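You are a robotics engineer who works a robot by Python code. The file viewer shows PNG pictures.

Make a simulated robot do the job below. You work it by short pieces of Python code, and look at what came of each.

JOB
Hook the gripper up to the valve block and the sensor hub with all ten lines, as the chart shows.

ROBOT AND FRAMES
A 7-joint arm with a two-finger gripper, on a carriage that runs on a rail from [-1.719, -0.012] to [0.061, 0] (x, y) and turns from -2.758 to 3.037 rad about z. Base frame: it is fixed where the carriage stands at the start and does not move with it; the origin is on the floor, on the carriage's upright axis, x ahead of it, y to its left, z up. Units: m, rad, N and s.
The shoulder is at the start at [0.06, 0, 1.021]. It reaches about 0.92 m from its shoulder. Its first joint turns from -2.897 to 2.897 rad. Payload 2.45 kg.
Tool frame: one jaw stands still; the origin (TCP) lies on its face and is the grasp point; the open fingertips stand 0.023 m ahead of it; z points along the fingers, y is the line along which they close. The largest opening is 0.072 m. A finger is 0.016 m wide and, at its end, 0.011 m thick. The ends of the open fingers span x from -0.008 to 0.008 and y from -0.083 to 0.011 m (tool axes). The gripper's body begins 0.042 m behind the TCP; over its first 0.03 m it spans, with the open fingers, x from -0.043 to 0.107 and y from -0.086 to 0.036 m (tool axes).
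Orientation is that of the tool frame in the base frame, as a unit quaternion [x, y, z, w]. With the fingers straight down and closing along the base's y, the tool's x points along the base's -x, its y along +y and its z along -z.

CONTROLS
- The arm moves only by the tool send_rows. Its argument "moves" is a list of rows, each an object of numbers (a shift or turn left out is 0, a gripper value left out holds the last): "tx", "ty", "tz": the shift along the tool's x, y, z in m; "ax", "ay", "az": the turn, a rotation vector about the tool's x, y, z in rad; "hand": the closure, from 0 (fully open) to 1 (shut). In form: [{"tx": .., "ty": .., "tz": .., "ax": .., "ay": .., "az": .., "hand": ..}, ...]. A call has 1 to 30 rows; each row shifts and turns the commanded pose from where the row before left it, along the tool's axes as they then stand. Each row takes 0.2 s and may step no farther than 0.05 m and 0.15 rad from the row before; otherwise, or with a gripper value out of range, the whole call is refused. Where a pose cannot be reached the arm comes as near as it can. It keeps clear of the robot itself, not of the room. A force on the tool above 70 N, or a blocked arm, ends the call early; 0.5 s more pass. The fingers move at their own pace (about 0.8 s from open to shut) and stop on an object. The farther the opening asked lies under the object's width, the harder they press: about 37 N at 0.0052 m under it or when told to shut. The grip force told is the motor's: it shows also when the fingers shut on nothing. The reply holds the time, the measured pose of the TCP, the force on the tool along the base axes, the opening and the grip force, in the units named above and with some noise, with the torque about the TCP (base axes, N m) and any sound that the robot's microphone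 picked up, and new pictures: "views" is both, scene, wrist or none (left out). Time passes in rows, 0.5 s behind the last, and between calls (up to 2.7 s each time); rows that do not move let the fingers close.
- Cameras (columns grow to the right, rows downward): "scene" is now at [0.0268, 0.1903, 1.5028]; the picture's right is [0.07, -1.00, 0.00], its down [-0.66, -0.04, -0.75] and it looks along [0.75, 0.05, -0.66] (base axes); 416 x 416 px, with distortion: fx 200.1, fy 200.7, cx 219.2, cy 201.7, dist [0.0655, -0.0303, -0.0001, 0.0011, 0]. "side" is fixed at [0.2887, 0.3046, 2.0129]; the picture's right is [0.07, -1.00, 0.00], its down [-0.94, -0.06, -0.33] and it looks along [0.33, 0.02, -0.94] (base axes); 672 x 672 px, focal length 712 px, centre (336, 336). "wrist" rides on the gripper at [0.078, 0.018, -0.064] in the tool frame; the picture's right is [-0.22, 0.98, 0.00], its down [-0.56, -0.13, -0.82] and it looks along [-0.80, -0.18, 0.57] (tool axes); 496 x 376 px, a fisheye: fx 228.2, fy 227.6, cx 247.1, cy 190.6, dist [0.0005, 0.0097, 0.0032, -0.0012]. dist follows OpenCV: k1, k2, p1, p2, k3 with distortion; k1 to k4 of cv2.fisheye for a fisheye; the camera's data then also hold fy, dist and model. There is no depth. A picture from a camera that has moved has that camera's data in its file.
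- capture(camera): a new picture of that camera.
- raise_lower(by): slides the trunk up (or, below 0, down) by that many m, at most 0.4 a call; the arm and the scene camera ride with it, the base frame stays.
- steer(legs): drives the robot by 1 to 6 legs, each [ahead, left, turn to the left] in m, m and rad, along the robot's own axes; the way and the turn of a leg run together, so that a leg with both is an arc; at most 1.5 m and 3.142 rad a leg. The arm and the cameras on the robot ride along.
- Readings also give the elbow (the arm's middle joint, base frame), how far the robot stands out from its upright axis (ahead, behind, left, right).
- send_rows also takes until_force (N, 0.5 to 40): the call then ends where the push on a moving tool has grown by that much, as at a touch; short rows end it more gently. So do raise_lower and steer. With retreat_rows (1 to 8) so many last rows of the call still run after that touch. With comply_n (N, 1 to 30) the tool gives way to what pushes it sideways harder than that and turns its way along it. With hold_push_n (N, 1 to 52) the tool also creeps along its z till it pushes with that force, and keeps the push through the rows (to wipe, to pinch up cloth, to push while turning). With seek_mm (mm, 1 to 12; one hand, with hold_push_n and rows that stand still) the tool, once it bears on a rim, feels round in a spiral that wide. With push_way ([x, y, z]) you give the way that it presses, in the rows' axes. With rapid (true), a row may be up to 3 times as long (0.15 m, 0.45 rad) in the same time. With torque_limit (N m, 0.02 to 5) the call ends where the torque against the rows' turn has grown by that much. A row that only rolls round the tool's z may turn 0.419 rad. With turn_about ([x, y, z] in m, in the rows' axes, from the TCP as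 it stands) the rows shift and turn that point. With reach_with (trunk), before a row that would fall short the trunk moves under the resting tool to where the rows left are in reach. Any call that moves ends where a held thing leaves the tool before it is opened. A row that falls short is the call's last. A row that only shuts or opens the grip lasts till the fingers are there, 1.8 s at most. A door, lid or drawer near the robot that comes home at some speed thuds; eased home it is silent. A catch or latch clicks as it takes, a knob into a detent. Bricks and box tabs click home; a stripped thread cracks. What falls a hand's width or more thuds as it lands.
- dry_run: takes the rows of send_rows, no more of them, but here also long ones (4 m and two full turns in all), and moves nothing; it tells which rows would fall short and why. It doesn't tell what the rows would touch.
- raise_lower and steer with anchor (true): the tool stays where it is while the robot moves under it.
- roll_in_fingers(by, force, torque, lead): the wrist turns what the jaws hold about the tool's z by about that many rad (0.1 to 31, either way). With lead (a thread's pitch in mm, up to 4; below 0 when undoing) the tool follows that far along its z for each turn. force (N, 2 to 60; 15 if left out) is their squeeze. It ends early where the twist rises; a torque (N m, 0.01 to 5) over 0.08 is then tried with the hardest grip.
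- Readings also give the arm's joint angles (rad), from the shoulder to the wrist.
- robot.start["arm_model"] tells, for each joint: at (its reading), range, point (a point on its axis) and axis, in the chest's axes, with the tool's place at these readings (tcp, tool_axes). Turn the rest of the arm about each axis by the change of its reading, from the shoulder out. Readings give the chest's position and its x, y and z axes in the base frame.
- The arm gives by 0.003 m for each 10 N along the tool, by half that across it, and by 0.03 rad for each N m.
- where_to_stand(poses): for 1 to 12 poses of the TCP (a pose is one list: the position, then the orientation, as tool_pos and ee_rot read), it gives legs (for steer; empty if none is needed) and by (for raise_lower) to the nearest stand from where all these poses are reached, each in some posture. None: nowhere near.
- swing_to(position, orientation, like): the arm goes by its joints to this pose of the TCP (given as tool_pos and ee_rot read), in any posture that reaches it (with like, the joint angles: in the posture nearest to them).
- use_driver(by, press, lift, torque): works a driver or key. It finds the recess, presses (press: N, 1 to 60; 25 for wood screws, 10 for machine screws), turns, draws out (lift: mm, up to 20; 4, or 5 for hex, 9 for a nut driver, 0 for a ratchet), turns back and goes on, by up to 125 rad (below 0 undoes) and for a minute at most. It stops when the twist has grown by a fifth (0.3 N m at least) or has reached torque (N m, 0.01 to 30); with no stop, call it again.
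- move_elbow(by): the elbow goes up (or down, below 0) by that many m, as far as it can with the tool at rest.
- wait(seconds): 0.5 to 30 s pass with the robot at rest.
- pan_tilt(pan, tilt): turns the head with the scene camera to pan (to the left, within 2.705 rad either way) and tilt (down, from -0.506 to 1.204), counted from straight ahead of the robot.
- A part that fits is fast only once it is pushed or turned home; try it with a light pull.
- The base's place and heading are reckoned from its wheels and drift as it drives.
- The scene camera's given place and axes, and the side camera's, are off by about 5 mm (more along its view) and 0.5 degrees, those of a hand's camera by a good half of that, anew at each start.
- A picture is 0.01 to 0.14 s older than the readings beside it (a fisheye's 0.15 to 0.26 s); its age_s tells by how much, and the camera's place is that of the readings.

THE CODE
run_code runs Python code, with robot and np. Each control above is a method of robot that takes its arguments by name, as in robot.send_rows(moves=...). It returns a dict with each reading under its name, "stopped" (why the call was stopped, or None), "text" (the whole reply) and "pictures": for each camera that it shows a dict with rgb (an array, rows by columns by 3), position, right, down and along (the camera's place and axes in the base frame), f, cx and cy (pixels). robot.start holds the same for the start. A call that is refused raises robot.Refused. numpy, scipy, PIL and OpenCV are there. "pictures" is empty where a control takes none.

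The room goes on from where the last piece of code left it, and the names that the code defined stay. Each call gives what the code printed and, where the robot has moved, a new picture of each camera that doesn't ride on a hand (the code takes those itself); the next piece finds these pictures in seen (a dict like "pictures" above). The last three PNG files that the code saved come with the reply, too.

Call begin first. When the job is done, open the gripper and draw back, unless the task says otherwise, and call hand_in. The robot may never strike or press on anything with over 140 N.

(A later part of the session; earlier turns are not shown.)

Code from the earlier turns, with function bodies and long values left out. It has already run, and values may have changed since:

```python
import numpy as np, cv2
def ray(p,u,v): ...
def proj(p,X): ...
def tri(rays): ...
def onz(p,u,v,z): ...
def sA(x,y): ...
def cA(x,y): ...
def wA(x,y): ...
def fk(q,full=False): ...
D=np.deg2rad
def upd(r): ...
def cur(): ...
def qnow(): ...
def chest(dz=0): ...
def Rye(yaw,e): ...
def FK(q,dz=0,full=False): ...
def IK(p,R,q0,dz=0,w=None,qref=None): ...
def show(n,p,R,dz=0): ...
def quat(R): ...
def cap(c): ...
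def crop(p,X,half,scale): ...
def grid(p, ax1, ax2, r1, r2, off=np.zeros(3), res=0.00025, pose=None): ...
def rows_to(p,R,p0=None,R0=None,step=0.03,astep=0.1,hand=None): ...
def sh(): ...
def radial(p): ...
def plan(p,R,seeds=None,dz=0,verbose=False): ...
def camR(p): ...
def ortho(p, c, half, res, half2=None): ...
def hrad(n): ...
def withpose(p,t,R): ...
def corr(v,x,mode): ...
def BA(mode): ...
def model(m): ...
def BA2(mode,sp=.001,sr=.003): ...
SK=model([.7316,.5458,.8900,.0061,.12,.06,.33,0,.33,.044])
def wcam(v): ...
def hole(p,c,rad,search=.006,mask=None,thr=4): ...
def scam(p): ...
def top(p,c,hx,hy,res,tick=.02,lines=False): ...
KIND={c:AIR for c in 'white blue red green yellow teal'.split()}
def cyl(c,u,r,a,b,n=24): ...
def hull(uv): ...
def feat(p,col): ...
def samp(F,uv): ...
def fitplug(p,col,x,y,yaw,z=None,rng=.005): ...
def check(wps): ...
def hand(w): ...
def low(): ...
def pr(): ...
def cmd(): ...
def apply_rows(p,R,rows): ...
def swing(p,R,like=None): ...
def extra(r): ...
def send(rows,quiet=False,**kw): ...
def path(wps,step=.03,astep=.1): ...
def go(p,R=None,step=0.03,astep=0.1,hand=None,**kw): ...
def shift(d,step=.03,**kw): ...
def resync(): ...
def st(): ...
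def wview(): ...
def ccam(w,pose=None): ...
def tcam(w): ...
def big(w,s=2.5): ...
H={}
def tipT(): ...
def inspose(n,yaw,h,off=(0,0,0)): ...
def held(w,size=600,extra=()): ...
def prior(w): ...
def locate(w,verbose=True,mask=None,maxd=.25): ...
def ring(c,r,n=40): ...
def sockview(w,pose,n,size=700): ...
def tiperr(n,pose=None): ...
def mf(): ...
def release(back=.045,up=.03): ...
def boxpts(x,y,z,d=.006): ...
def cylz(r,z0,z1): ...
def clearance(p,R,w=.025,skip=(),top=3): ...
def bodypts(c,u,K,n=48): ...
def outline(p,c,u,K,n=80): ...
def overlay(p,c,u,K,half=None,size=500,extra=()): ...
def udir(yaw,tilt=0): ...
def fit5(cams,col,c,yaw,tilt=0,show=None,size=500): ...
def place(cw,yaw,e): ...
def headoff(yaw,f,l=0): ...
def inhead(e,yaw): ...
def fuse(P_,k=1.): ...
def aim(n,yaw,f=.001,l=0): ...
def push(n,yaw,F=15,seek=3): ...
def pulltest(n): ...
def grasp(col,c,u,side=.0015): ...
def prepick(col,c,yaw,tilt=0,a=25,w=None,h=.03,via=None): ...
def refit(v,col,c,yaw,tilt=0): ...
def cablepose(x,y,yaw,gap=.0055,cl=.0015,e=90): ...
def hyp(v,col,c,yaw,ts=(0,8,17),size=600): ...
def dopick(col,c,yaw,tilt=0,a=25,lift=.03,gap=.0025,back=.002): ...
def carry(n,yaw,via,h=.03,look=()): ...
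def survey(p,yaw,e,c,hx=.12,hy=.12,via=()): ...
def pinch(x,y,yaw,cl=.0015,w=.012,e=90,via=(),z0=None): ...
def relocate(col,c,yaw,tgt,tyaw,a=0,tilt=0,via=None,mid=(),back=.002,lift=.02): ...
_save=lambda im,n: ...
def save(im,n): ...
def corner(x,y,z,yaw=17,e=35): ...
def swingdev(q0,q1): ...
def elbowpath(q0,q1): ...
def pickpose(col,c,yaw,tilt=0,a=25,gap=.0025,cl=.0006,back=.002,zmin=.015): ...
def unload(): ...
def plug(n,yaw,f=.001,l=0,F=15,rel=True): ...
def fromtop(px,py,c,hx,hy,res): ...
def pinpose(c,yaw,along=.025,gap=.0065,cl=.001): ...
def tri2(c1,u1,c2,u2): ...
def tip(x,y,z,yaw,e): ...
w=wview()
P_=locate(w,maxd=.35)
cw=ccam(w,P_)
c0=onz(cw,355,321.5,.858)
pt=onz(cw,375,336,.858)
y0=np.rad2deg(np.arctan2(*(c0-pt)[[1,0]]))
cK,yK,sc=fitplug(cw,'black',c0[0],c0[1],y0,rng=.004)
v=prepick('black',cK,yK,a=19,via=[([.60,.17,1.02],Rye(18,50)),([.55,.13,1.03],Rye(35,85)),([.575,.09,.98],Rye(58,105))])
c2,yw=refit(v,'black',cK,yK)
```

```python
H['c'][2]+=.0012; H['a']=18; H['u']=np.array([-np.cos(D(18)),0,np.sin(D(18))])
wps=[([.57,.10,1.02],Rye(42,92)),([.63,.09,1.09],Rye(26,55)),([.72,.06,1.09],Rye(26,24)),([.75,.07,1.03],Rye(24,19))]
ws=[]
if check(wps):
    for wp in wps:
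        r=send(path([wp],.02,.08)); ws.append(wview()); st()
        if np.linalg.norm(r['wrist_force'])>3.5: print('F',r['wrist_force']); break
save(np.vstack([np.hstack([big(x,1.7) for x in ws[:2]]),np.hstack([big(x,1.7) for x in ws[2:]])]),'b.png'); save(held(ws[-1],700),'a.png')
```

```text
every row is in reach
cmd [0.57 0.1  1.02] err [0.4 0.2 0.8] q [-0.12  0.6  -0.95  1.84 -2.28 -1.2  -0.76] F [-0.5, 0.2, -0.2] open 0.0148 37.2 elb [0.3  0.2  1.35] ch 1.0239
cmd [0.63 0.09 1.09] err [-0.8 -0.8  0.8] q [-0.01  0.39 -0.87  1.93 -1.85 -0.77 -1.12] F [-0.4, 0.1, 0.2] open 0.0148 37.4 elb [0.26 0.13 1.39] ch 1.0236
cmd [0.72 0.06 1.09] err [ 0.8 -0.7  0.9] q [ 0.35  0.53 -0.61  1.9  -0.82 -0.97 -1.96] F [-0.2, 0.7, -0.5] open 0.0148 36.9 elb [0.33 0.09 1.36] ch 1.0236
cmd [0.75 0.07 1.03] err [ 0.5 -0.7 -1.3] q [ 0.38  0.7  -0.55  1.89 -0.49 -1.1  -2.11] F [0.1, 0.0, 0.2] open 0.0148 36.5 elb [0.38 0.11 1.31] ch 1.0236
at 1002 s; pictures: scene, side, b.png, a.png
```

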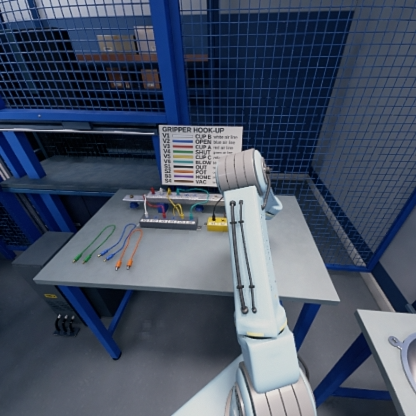

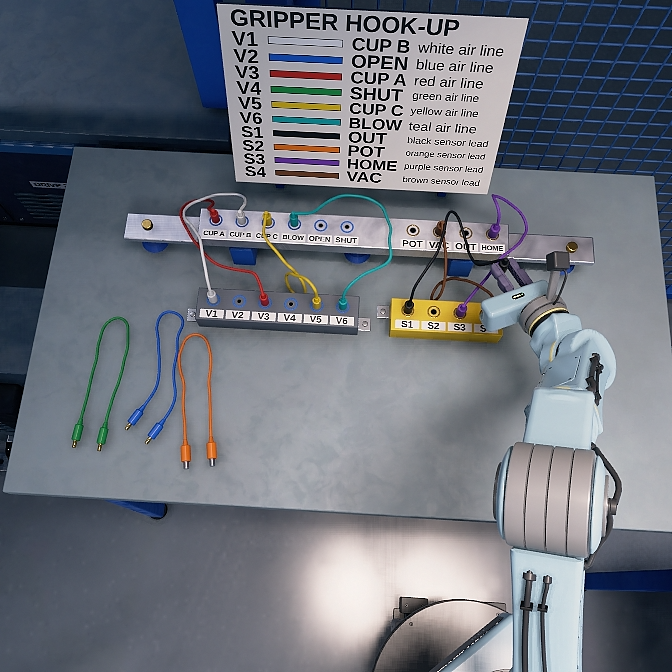

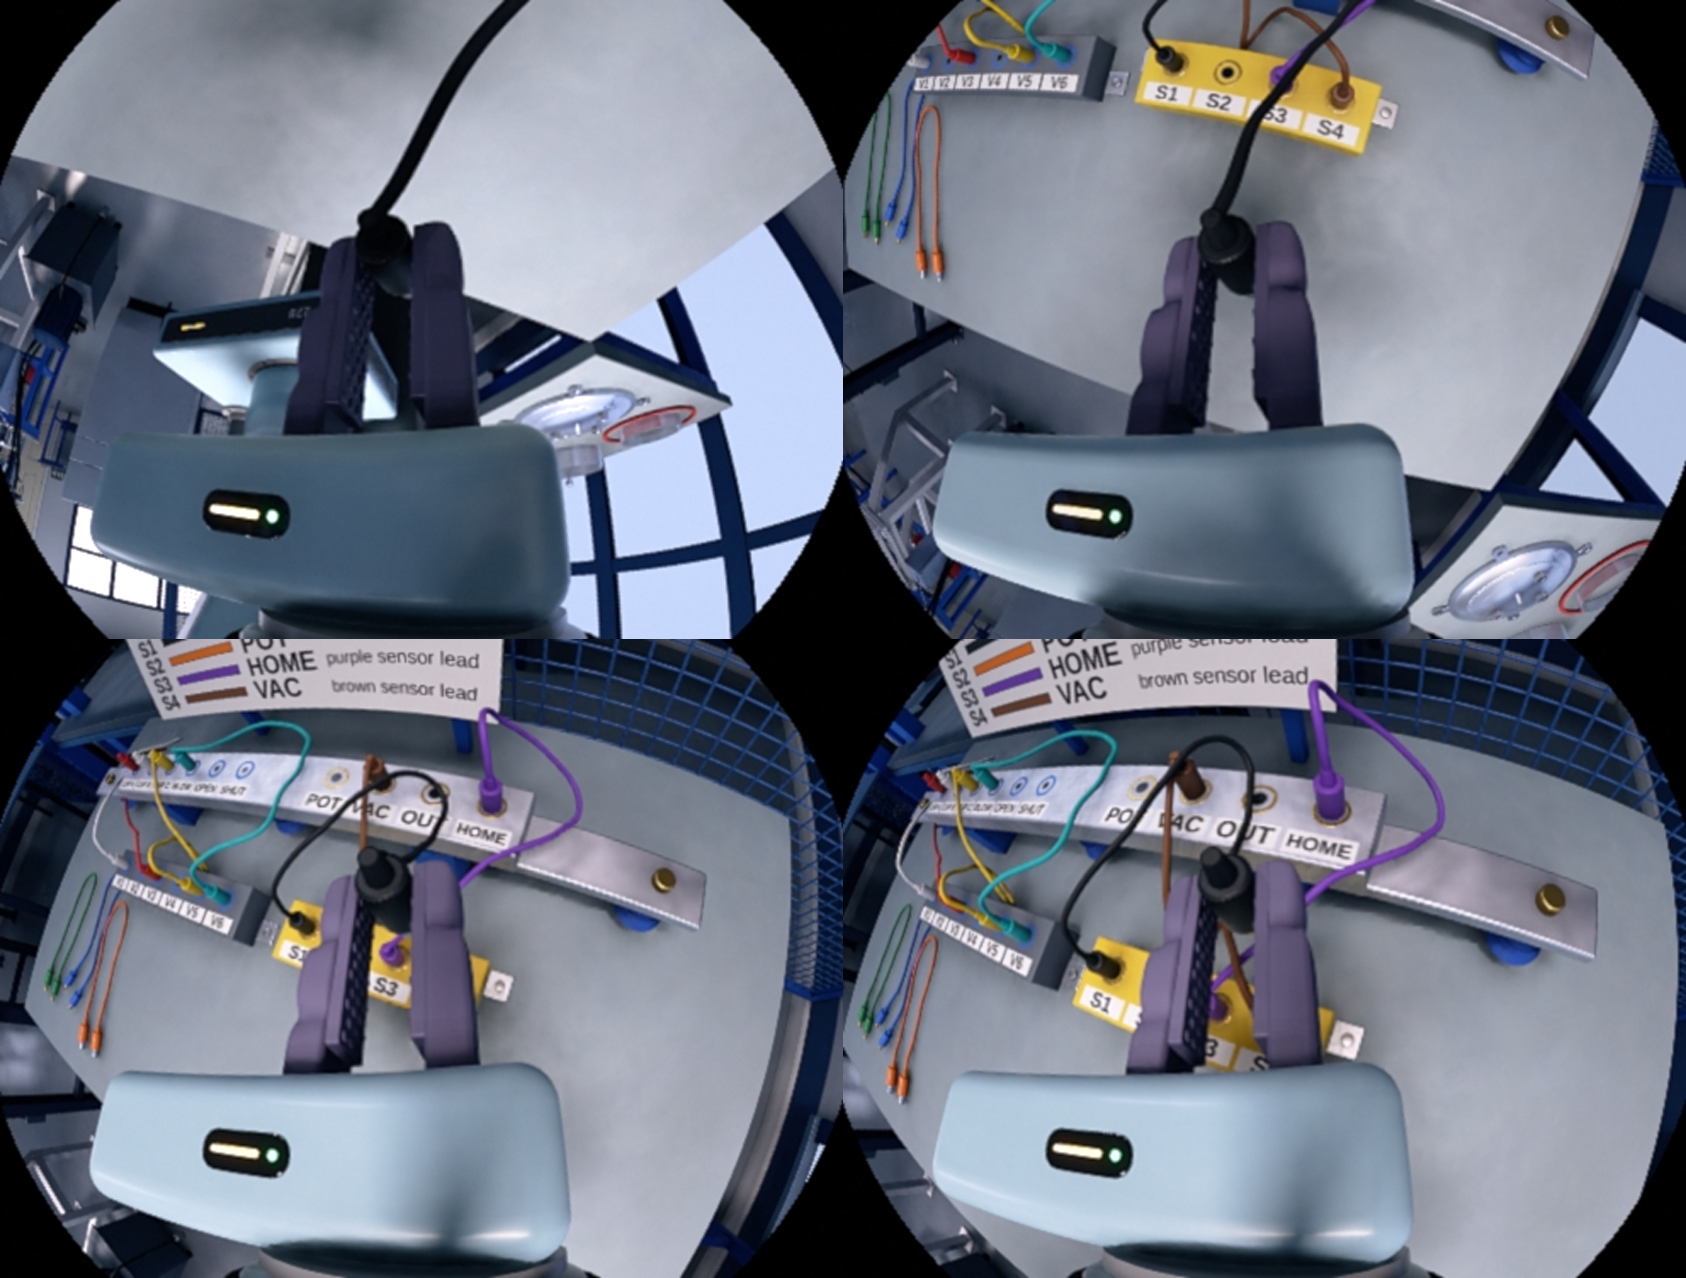

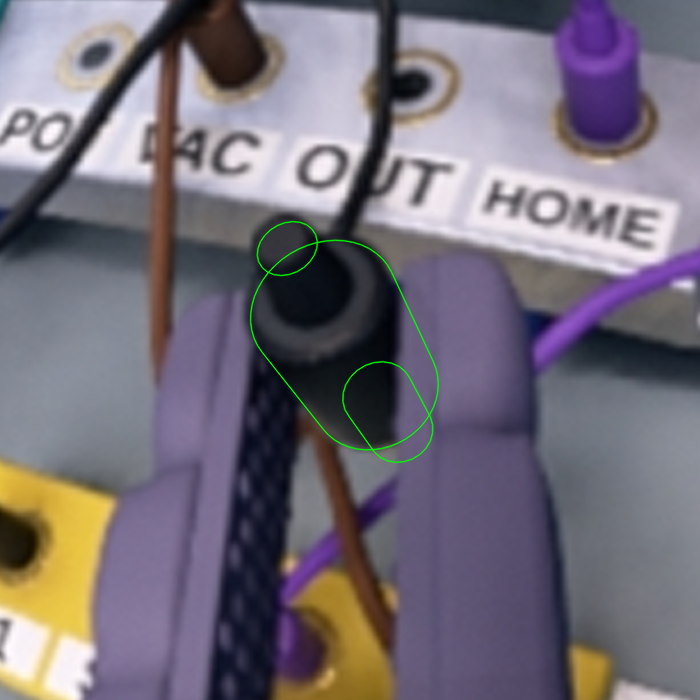

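```python
wps=[([.71,.06,1.12],Rye(24,20)),([.68,-.01,1.10],Rye(22,20)),([.70,-.05,1.01],Rye(22,20)),([.735,.0,.995],Rye(22,19))]
for wp in wps: print(np.linalg.norm(wp[0]+wp[1]@H['c']+[0,0,.02]-SK['S1']-[0,0,.035]).round(3),clearance(*wp,w=.016))
ws=[]
if check(wps):
    for wp in wps:
        r=send(path([wp],.015,.08)); ws.append(wview()); st()
        if np.linalg.norm(r['wrist_force'])>2.5: print('F',r['wrist_force']); break
save(np.vstack([np.hstack([big(x,1.7) for x in ws[:2]]),np.hstack([big(x,1.7) for x in ws[2:]])]),'b.png')
```

```text
0.25 [(164.1, 'fix', 'HOME'), (170.1, 'mov', 'HOME'), (174.7, 'mov', 'S4')]
0.285 [(169.3, 'mov', 'S4'), (177.1, 'fix', 'S4'), (186.9, 'fix', 'cup1')]
0.27 [(113.0, 'fix', 'cup1'), (116.1, 'mov', 'S4'), (119.1, 'fix', 'plate')]
0.218 [(66.1, 'mov', 'S4'), (78.8, 'fix', 'cup1'), (82.1, 'fix', 'plate')]
every row is in reach
cmd [0.71 0.06 1.12] err [-0.  -0.2  1.4] q [ 0.32  0.47 -0.61  1.94 -0.75 -0.96 -2.  ] F [0.8, 0.4, -0.1] open 0.0148 37.2 elb [0.31 0.09 1.37] ch 1.0236
cmd [ 0.68 -0.01  1.1 ] err [-0.7 -0.1  1.1] q [ 0.45  0.46 -0.64  2.04 -0.73 -1.11 -2.03] F [0.4, 1.0, -0.2] open 0.0148 36.5 elb [0.31 0.06 1.37] ch 1.0236
cmd [ 0.7  -0.05  1.01] err [-1.5  0.2  0.8] q [ 0.61  0.69 -0.56  2.   -0.56 -1.32 -2.1 ] F [-0.3, 0.6, 0.1] open 0.0148 37.0 elb [0.39 0.04 1.31] ch 1.0236
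cmd [0.735 0.    0.995] err [-1.2  1.   0.3] q [ 0.52  0.75 -0.53  1.93 -0.46 -1.24 -2.13] F [-0.1, 0.4, 0.6] open 0.0148 36.9 elb [0.41 0.07 1.3 ] ch 1.0236
at 1011 s; pictures: scene, side, b.png
```

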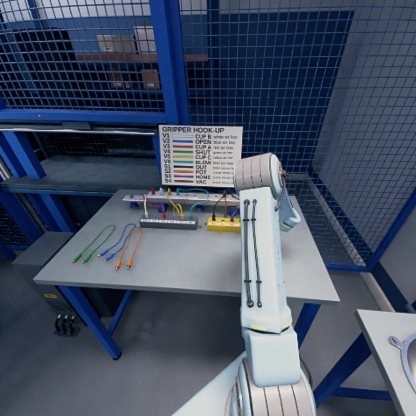

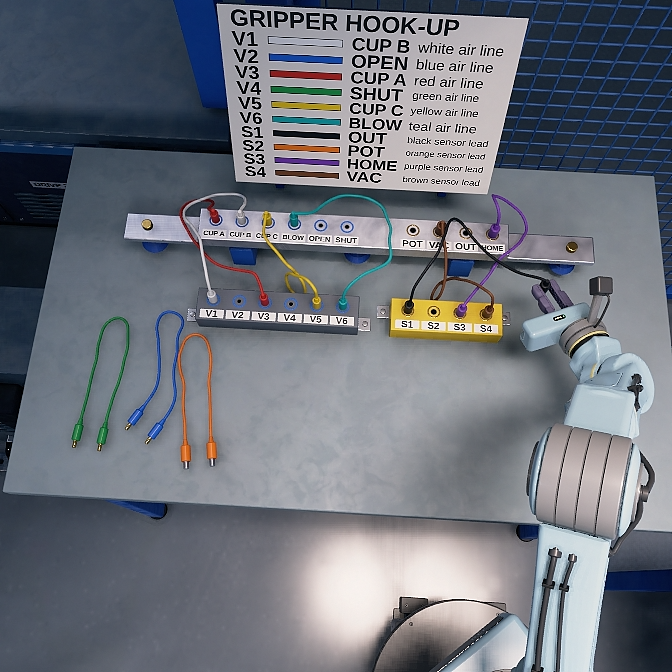

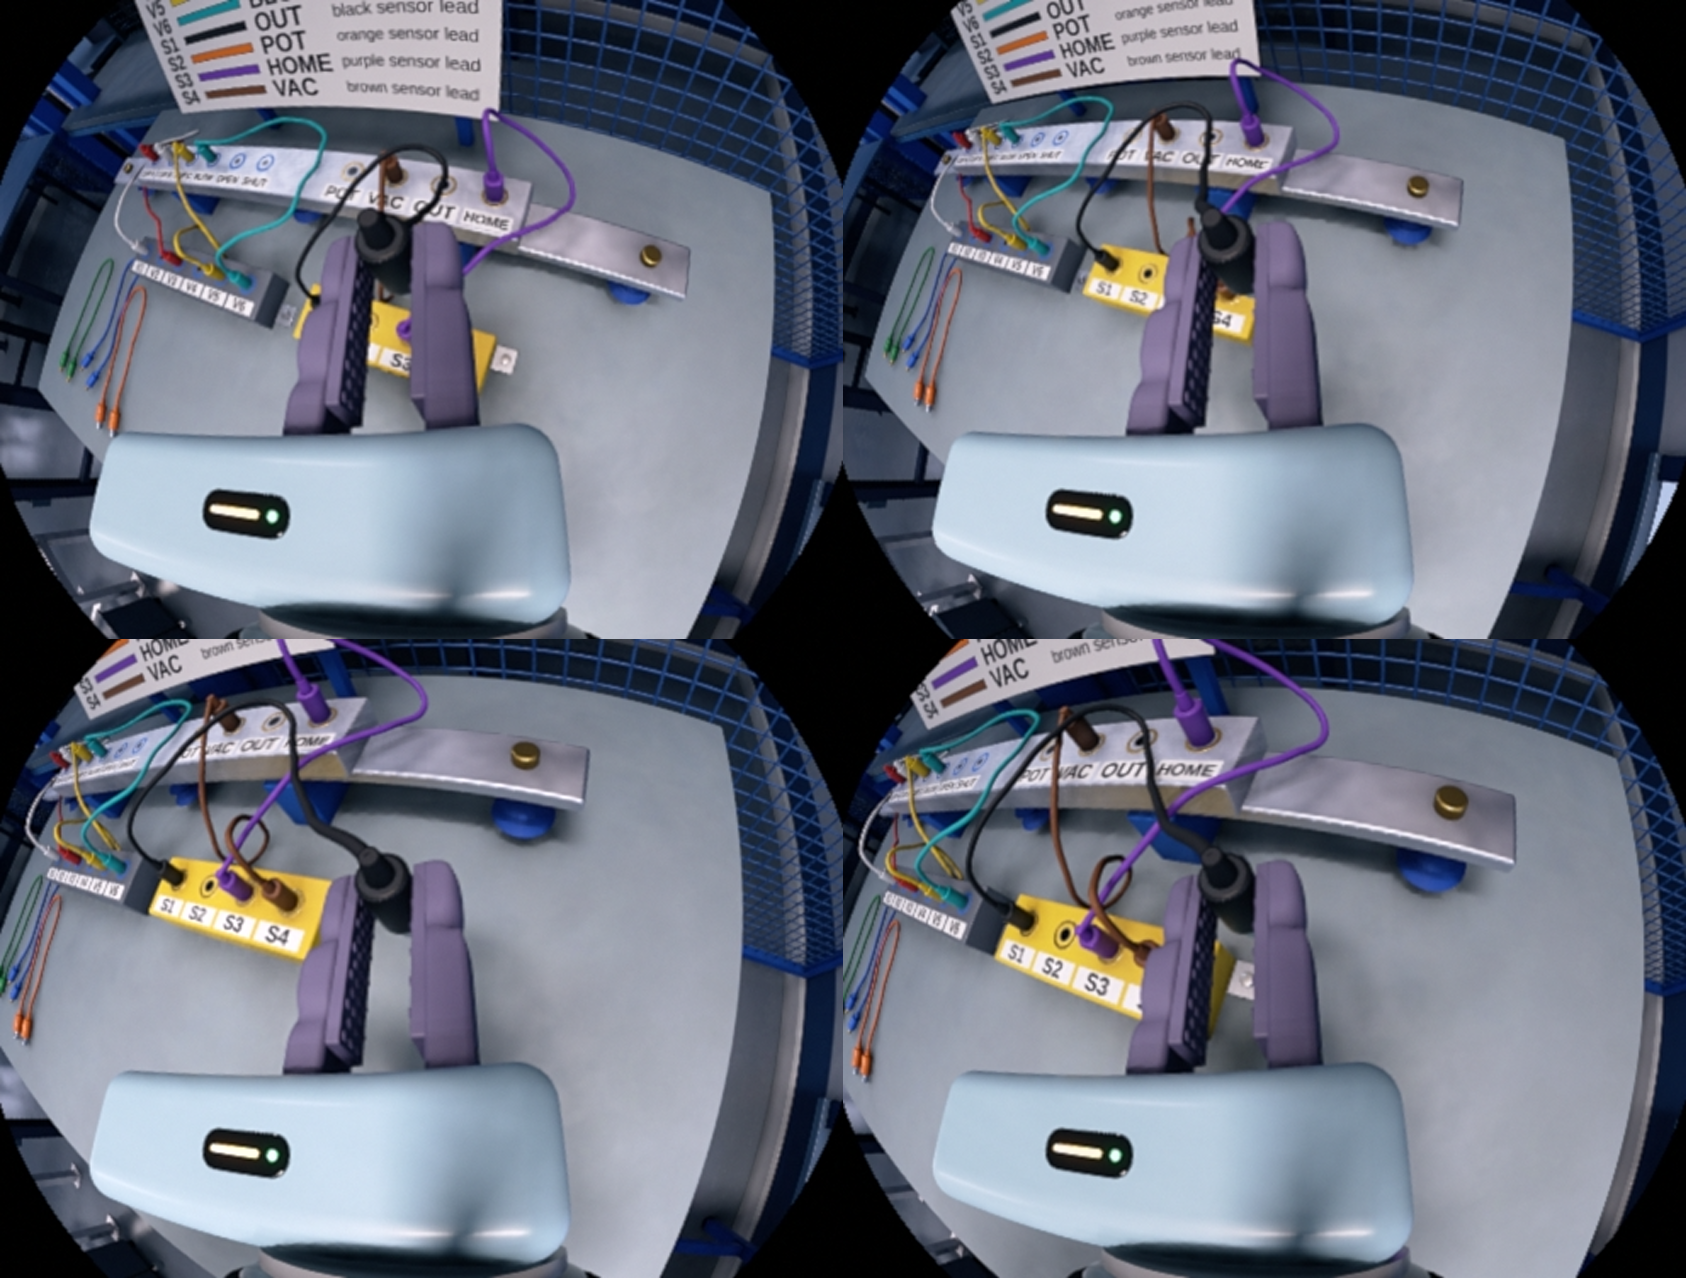

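```python
wps=[([.76,.06,1.12],Rye(24,19)),([.865,.11,1.13],Rye(24,18)),([.895,.11,1.06],Rye(22,18)),([.885,.11,1.035],Rye(22,18))]
for wp in wps: print(clearance(*wp,w=.016))
ws=[]
if check(wps):
    for wp in wps:
        r=send(path([wp],.015,.08)); ws.append(wview()); st()
        if np.linalg.norm(r['wrist_force'])>2.5: print('F',r['wrist_force']); break
save(np.vstack([np.hstack([big(x,1.7) for x in ws[:2]]),np.hstack([big(x,1.7) for x in ws[2:]])]),'b.png')
```

```text
[(134.2, 'fix', 'HOME'), (137.5, 'mov', 'HOME'), (158.6, 'fix', 'bar')]
[(72.9, 'fix', 'chart'), (84.3, 'mov', 'chart'), (109.3, 'cam', 'chart')]
[(42.9, 'fix', 'chart'), (44.1, 'motor', 'HOME'), (53.4, 'mov', 'chart')]
[(23.0, 'motor', 'HOME'), (35.9, 'housing', 'HOME'), (44.1, 'fix', 'HOME')]
every row is in reach
cmd [0.76 0.06 1.12] err [ 1.2 -0.5  0.3] q [ 0.38  0.57 -0.58  1.77 -0.78 -0.94 -1.92] F [-0.2, -0.4, 0.5] open 0.0148 36.7 elb [0.34 0.1  1.35] ch 1.0236
cmd [0.865 0.11  1.13 ] err [-0.3 -0.1  0.3] q [ 0.39  0.78 -0.54  1.33 -0.92 -0.77 -1.67] F [0.0, -0.3, -0.3] open 0.0148 36.8 elb [0.4  0.11 1.29] ch 1.0236
cmd [0.895 0.11  1.06 ] err [0.5 0.4 0.4] q [ 0.4   0.93 -0.53  1.26 -0.77 -0.75 -1.78] F [-0.6, 0.7, -1.0] open 0.0148 36.8 elb [0.44 0.11 1.24] ch 1.0236
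cmd [0.885 0.11  1.035] err [0.4 1.  0.7] q [ 0.39  0.94 -0.53  1.32 -0.66 -0.79 -1.88] F [-0.6, -0.4, -0.7] open 0.0148 37.3 elb [0.44 0.12 1.24] ch 1.0236
at 1020 s; pictures: scene, side, b.png
```

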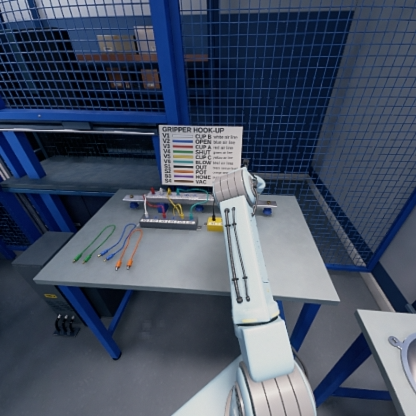

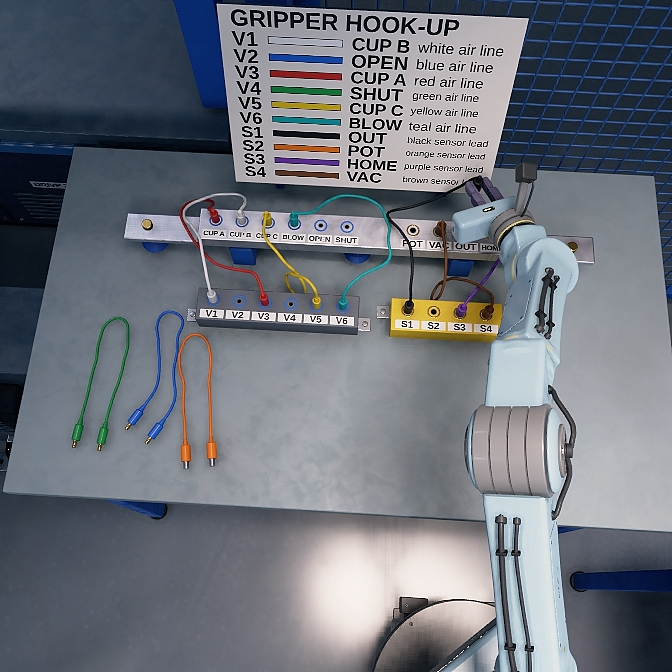

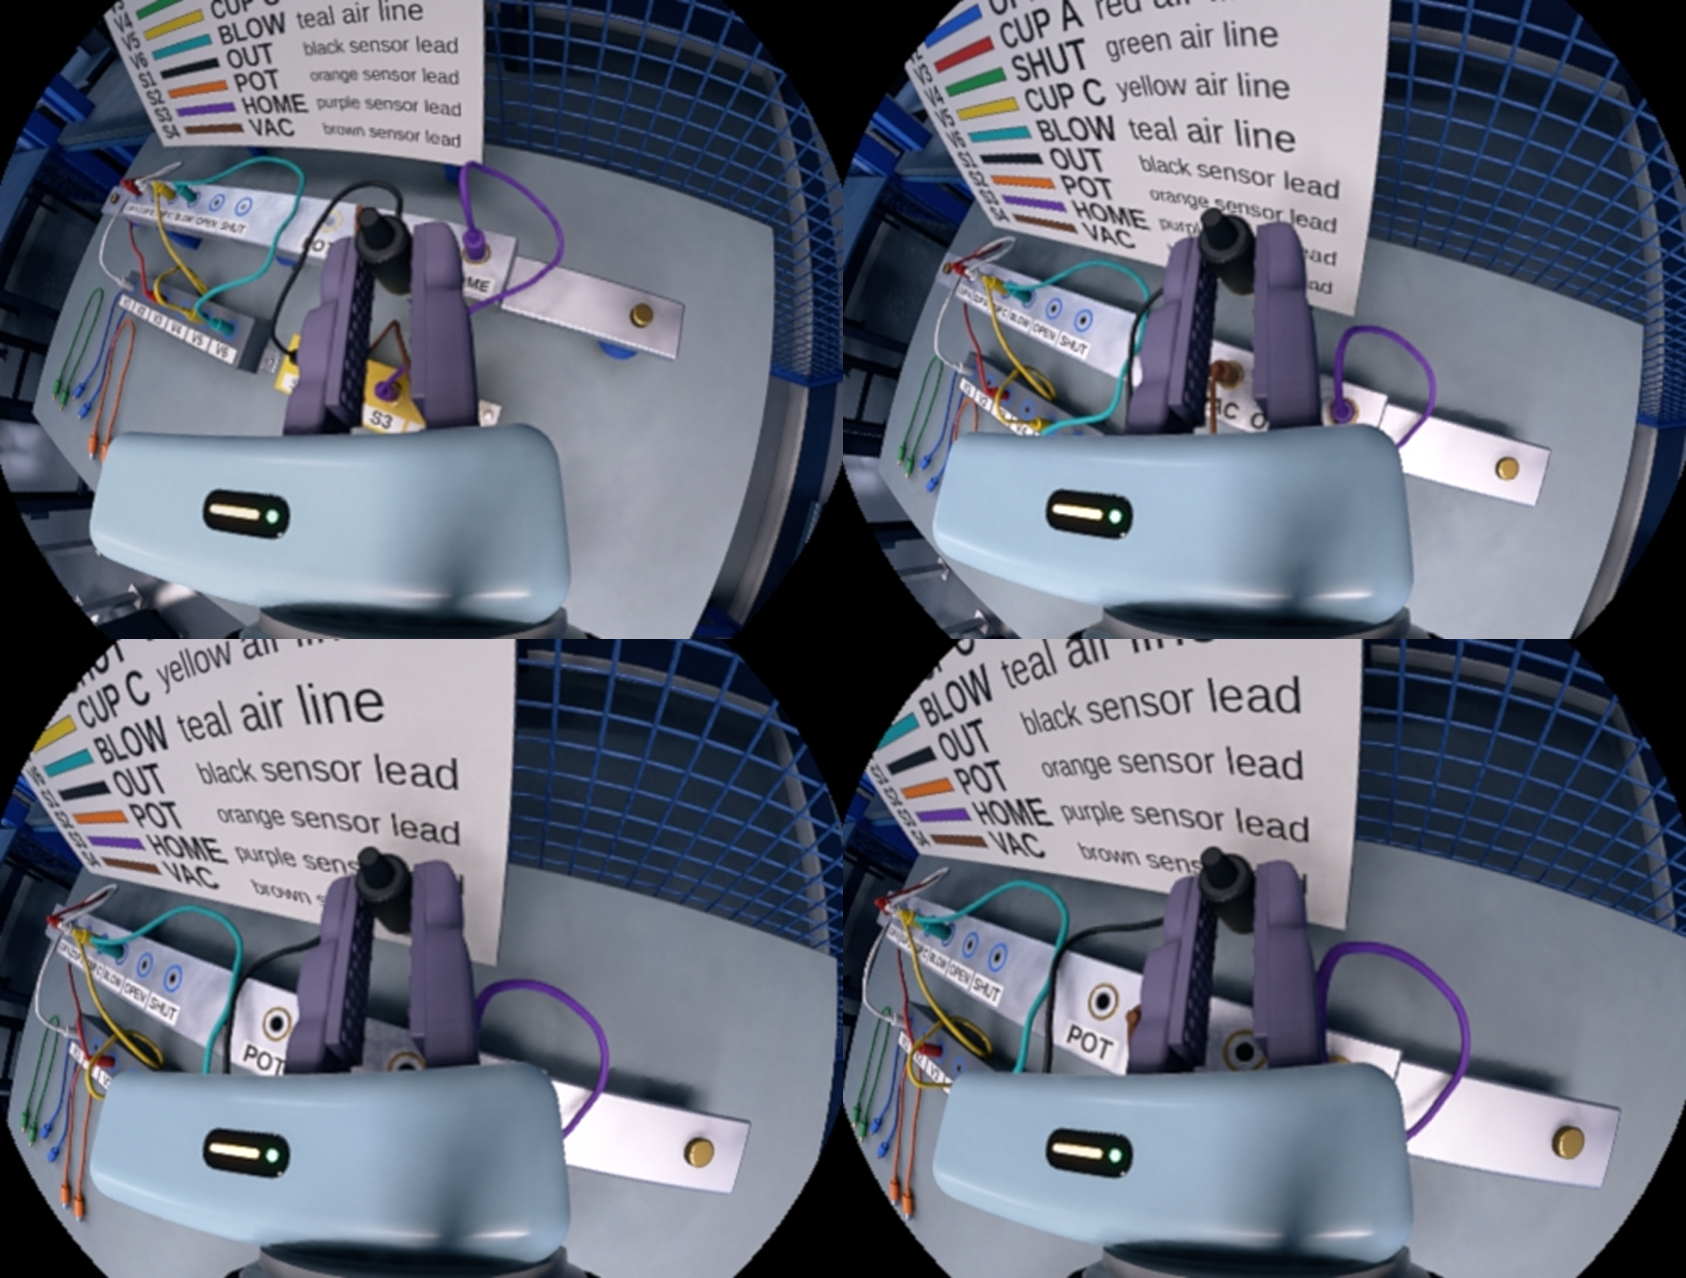

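```python
for yw_ in (12,16,20,24): print(yw_,clearance(*inspose('OUT',yw_,-.012),w=.023,top=5))
w=carry('OUT',19,[(inspose('OUT',20,.05))],h=.02,look=(0,))
```

```text
12 [(6.2, 'fix', 'bar'), (6.2, 'mov', 'bar'), (8.3, 'mov', 'VAC'), (15.1, 'fix', 'HOME'), (23.1, 'housing', 'bar')]
16 [(6.2, 'fix', 'bar'), (6.2, 'mov', 'bar'), (8.4, 'mov', 'VAC'), (14.4, 'fix', 'HOME'), (20.0, 'housing', 'bar')]
20 [(6.2, 'fix', 'bar'), (6.2, 'mov', 'bar'), (8.8, 'mov', 'VAC'), (13.4, 'fix', 'HOME'), (16.9, 'housing', 'bar')]
24 [(6.2, 'fix', 'bar'), (6.2, 'mov', 'bar'), (9.6, 'mov', 'VAC'), (12.3, 'fix', 'HOME'), (14.2, 'housing', 'bar')]
clear [(6.2, 'fix', 'bar'), (6.2, 'mov', 'bar'), (13.7, 'fix', 'HOME')]
every row is in reach
cmd [0.8395 0.115  1.0029] err [ 0.3  0.3 -0.3] q [ 0.3   0.9  -0.56  1.57 -0.4  -0.88 -2.08] F [0.3, 0.0, -0.2] open 0.0148 36.9 elb [0.43 0.14 1.25] ch 1.0236
locate ['OPEN', 'SHUT', 'POT'] [0.05 0.06 0.01] true-cmd [0.8 0.8 0.4] [-1.8 -1.5  3.9]
[ 1.   0.5 20.4]
at 1023 s; pictures: scene, side, b.png
```

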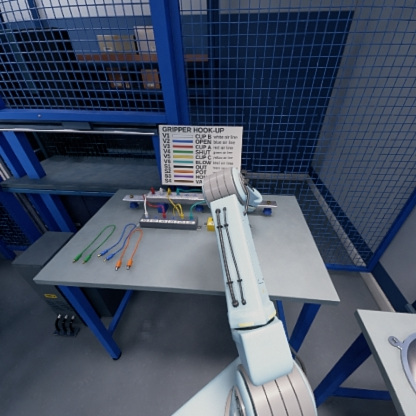

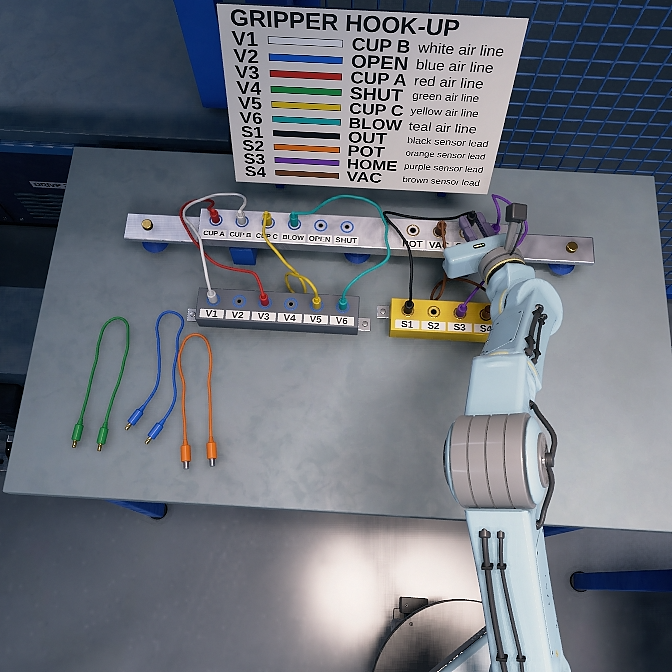

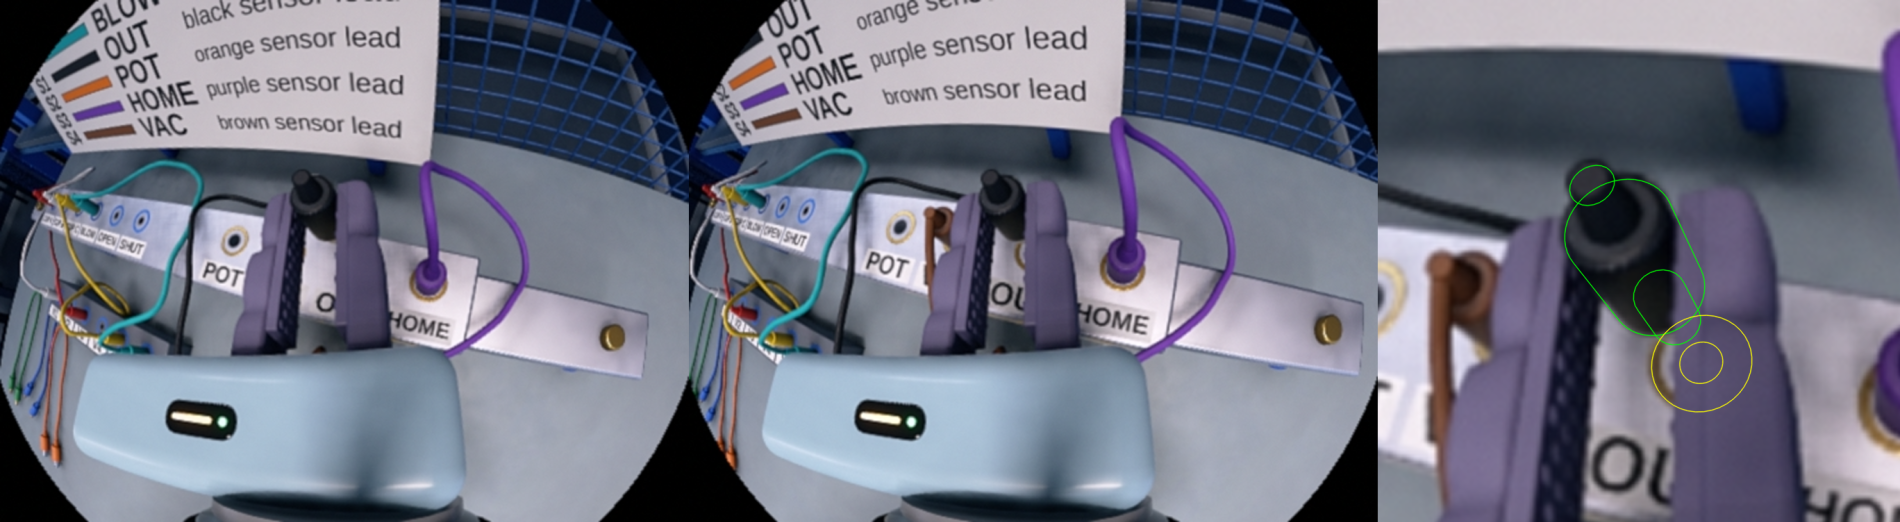

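```python
ok=plug('OUT',19,f=.0003); print(ok)
w=wview(); save(big(w,2),'b.png')
```

```text
locate ['OPEN', 'SHUT', 'POT'] [0.04 0.01 0.02] true-cmd [ 0.3  0.3 -0.4] [-1.5 -1.4  5.5]
locate ['OPEN', 'SHUT', 'POT'] [0.07 0.12 0.03] true-cmd [-0.5  0.3 -0.3] [-0.8 -1.6 -3.3]
touch [ 0.8  0.6 -5.6] [1.1, 3.2, 0.6] stopped in row 15: the force on the tool
  > the tool went since the first touch: [0.0001, 0.0003, -0.0074] | heard: snap | stopped in row 10: it sank and bears again, or is held from two sides; the commanded pose is now the measured one
seated [  1.6  -0.1 -14.2] [  1.6  -0.5 -14.5] snap True
cmd [0.841  0.1151 0.9683] err [0. 0. 0.] q [ 0.3   0.96 -0.56  1.57 -0.3  -0.92 -2.11] F [-1.6, 0.6, 3.1] open 0.0148 36.5 elb [0.44 0.15 1.23] ch 1.0236
pull [-1.96  0.64  2.69] -> [-2.6   0.28 -3.86] after 3 mm; tip z -14.5 -14.4 HOLDS
cmd [0.8012 0.099  1.0136] err [-0.6  0.1 -0.5] q [ 0.28  0.82 -0.59  1.74 -0.34 -0.96 -2.12] F [-0.5, -0.2, 0.6] open 0.0225 0.0 elb [0.4  0.14 1.28] ch 1.0235
True
at 1043 s; pictures: scene, side, a.png, b.png
```

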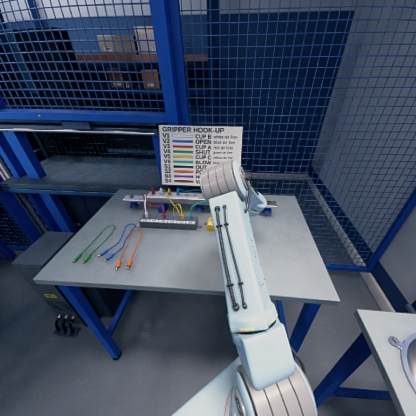

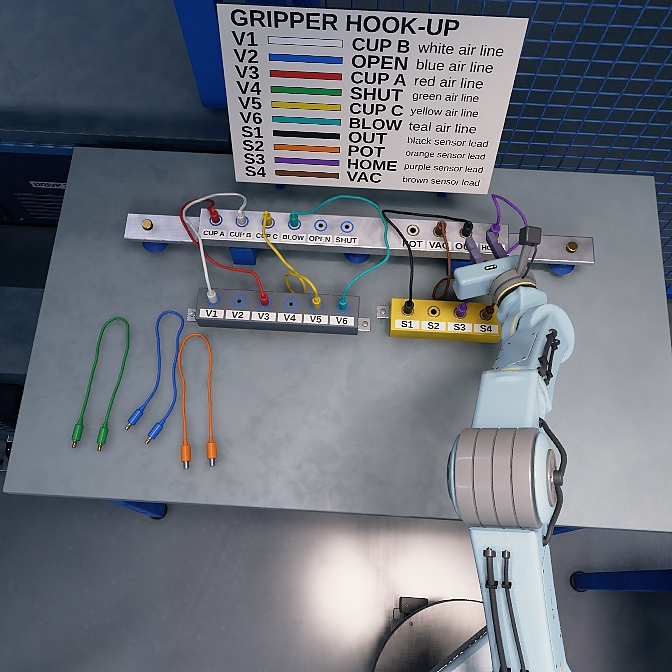

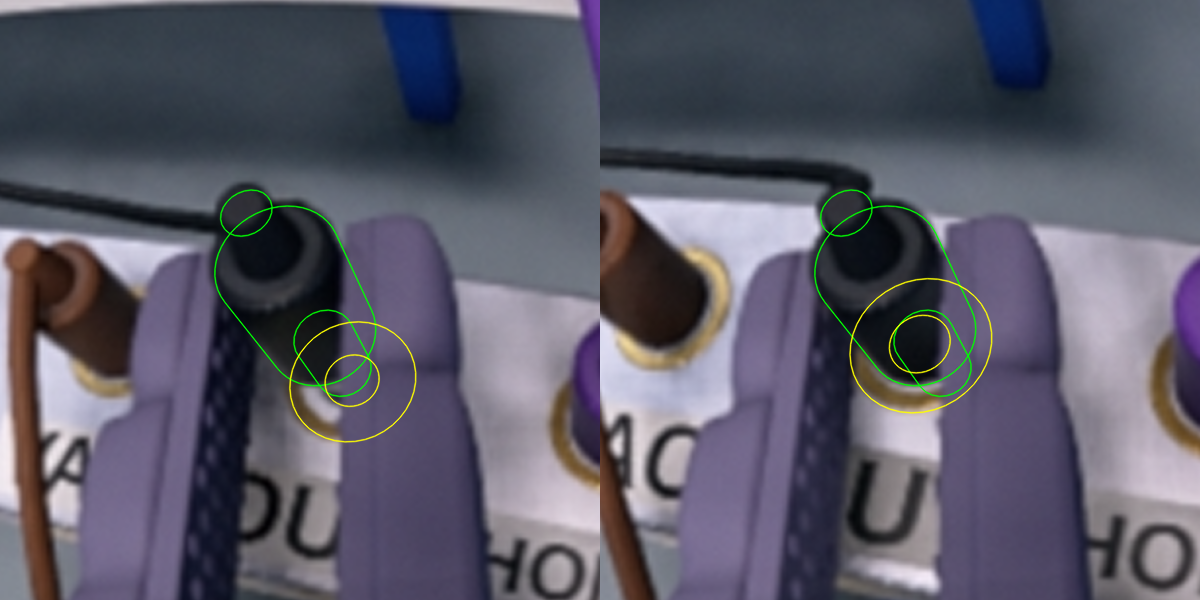

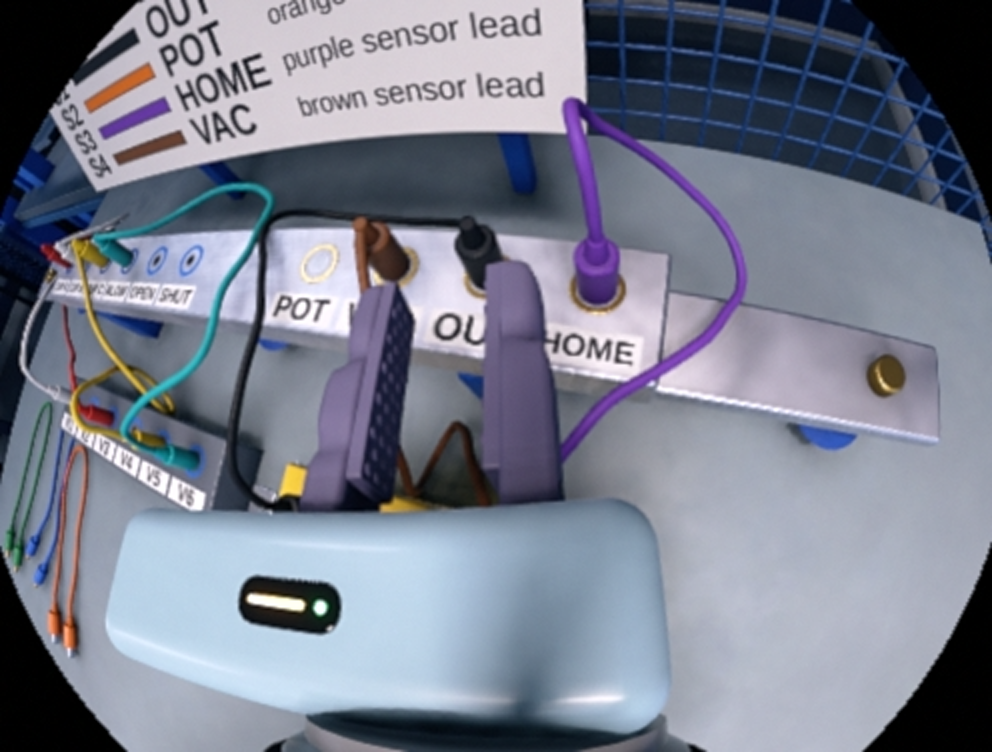

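```python
s=scam(seen['side']); ol=[]
for u,v_ in [(186,452),(212,450)]:
    c0=onz(s,u,v_,.858); f=fitplug(s,'orange',c0[0],c0[1],0,rng=.004); print(f); ol.append(f)
cO,yO,_=ol[1]
wps=[([.70,.09,1.10],Rye(22,30)),([.62,.15,1.11],Rye(28,60)),([.56,.30,1.10],Rye(25,85))]
if check(wps):
    send(path(wps)); st()
    v=prepick('orange',cO,yO,a=24,via=[([.50,.48,1.0],Rye(5,108))])
    c2,yw=refit(v,'orange',cO,yO)
    save(np.hstack([big(v,2),overlay(ccam(v),c2,udir(yw),KIND['orange'],size=752)]),'b.png')
```

```text
(array([0.474 , 0.5649, 0.858 ]), np.float64(10.271913614064285), np.float64(0.4902491354405763))
(array([0.4814, 0.5236, 0.858 ]), np.float64(8.641436362029594), np.float64(0.4766584984896463))
every row is in reach
cmd [0.56 0.3  1.1 ] err [-2.3  1.  -1.2] q [-0.44  0.55 -0.9   1.59 -2.29 -1.35  0.07] F [-0.1, -0.3, -0.3] open 0.0225 0.0 elb [0.23 0.24 1.36] ch 1.0236
clear [(39.0, 'cam', 'table'), (55.3, 'housing', 'table'), (73.0, 'cam', 'valve')]
every row is in reach
cmd [0.4924 0.5147 0.9049] err [-0.2  0.5  0.1] q [-0.35  1.1  -0.54  1.03 -1.88 -1.85  0.93] F [0.0, -0.2, 0.0] open 0.0236 0.1 elb [0.31 0.35 1.18] ch 1.0236
refit [-1.1 -0.7  0. ] 9.9 0.537
at 1051 s; pictures: scene, side, b.png
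```

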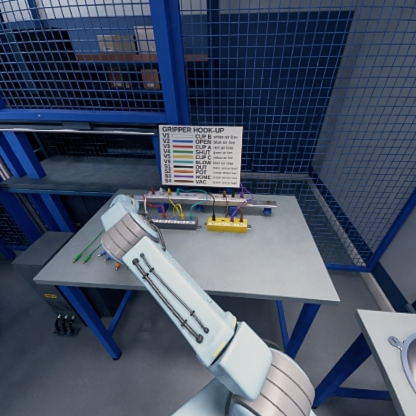

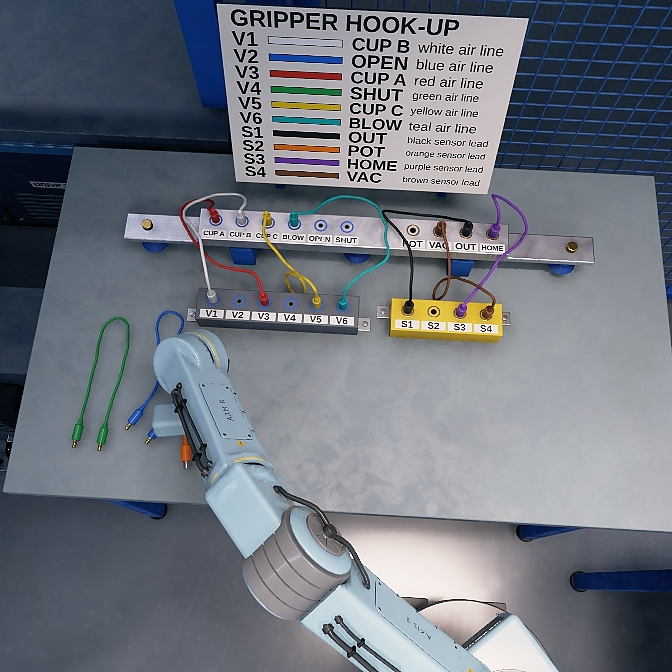

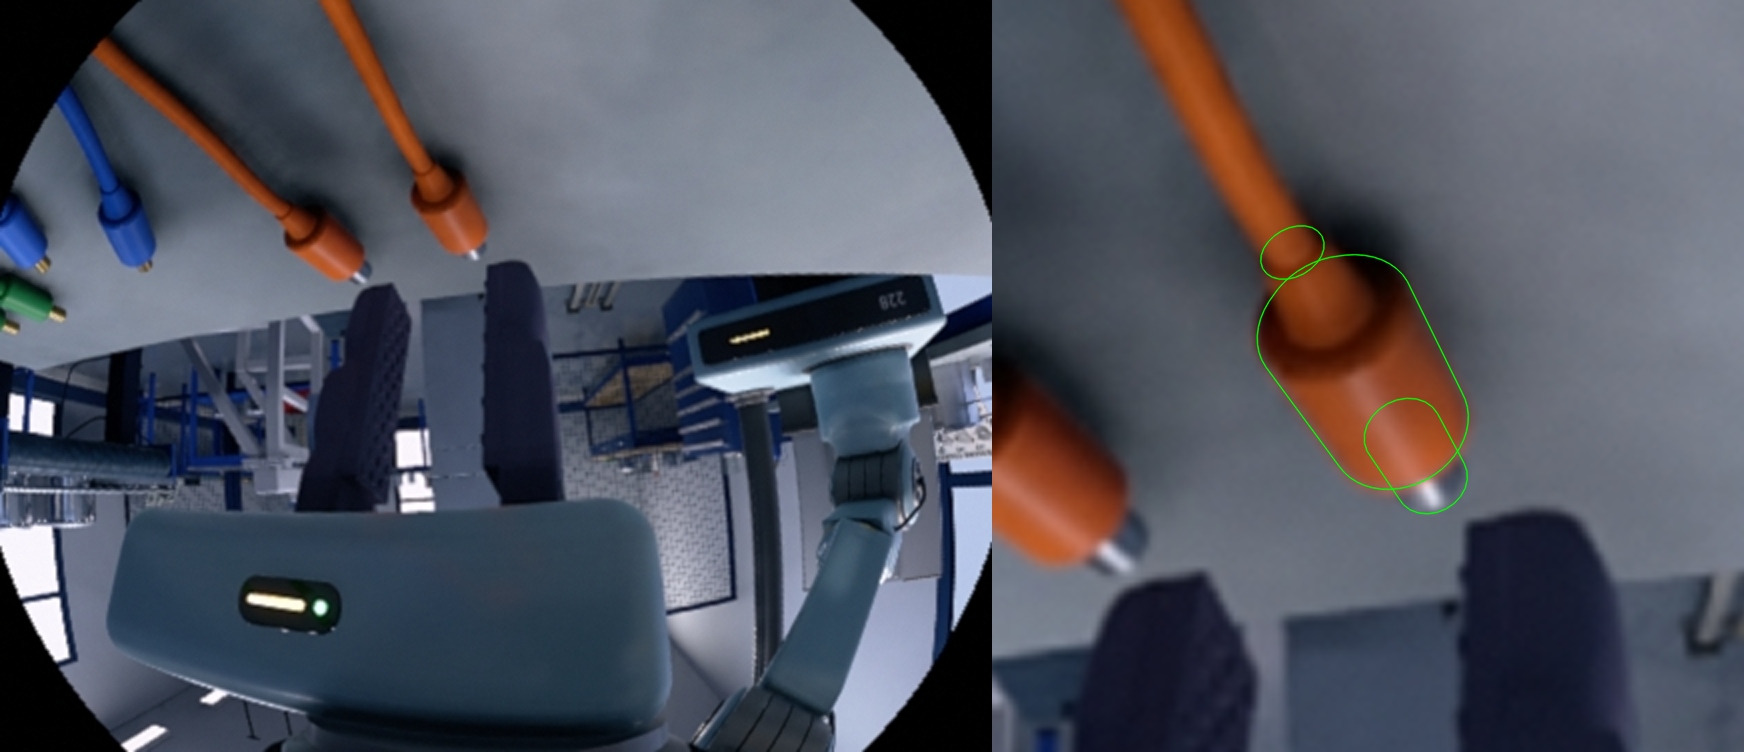

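```python
if dopick('orange',(c2+cO)/2,(yw+yO)/2,a=24):
    wps=[([.47,.42,.94],Rye(12,105)),([.46,.25,.95],Rye(20,90)),([.50,.12,.97],Rye(25,70))]
    if check(wps):
        send(path(wps,.02,.08)); st(); w=wview(); save(np.hstack([big(w,2),held(w,752)]),'b.png')
```

```text
cmd [0.4919 0.5145 0.8749] err [0.8 0.6 0.8] q [-0.36  1.14 -0.54  1.04 -1.88 -1.8   0.88] F [-0.2, 0.0, -0.2] open 0.0236 0.1 elb [0.31 0.36 1.16] ch 1.0236
open 0.0143 36.9 [0.4, 0.8, 0.2]
held [-0.0018 -0.008   0.0193] 24.0
every row is in reach
cmd [0.5  0.12 0.97] err [-0.8 -0.1 -0.2] q [-0.11  0.36 -0.75  2.34 -1.93 -0.45 -1.21] F [0.5, 0.1, -0.7] open 0.0143 36.9 elb [0.24 0.14 1.39] ch 1.0236
at 1064 s; pictures: scene, side, a.png, b.png
```

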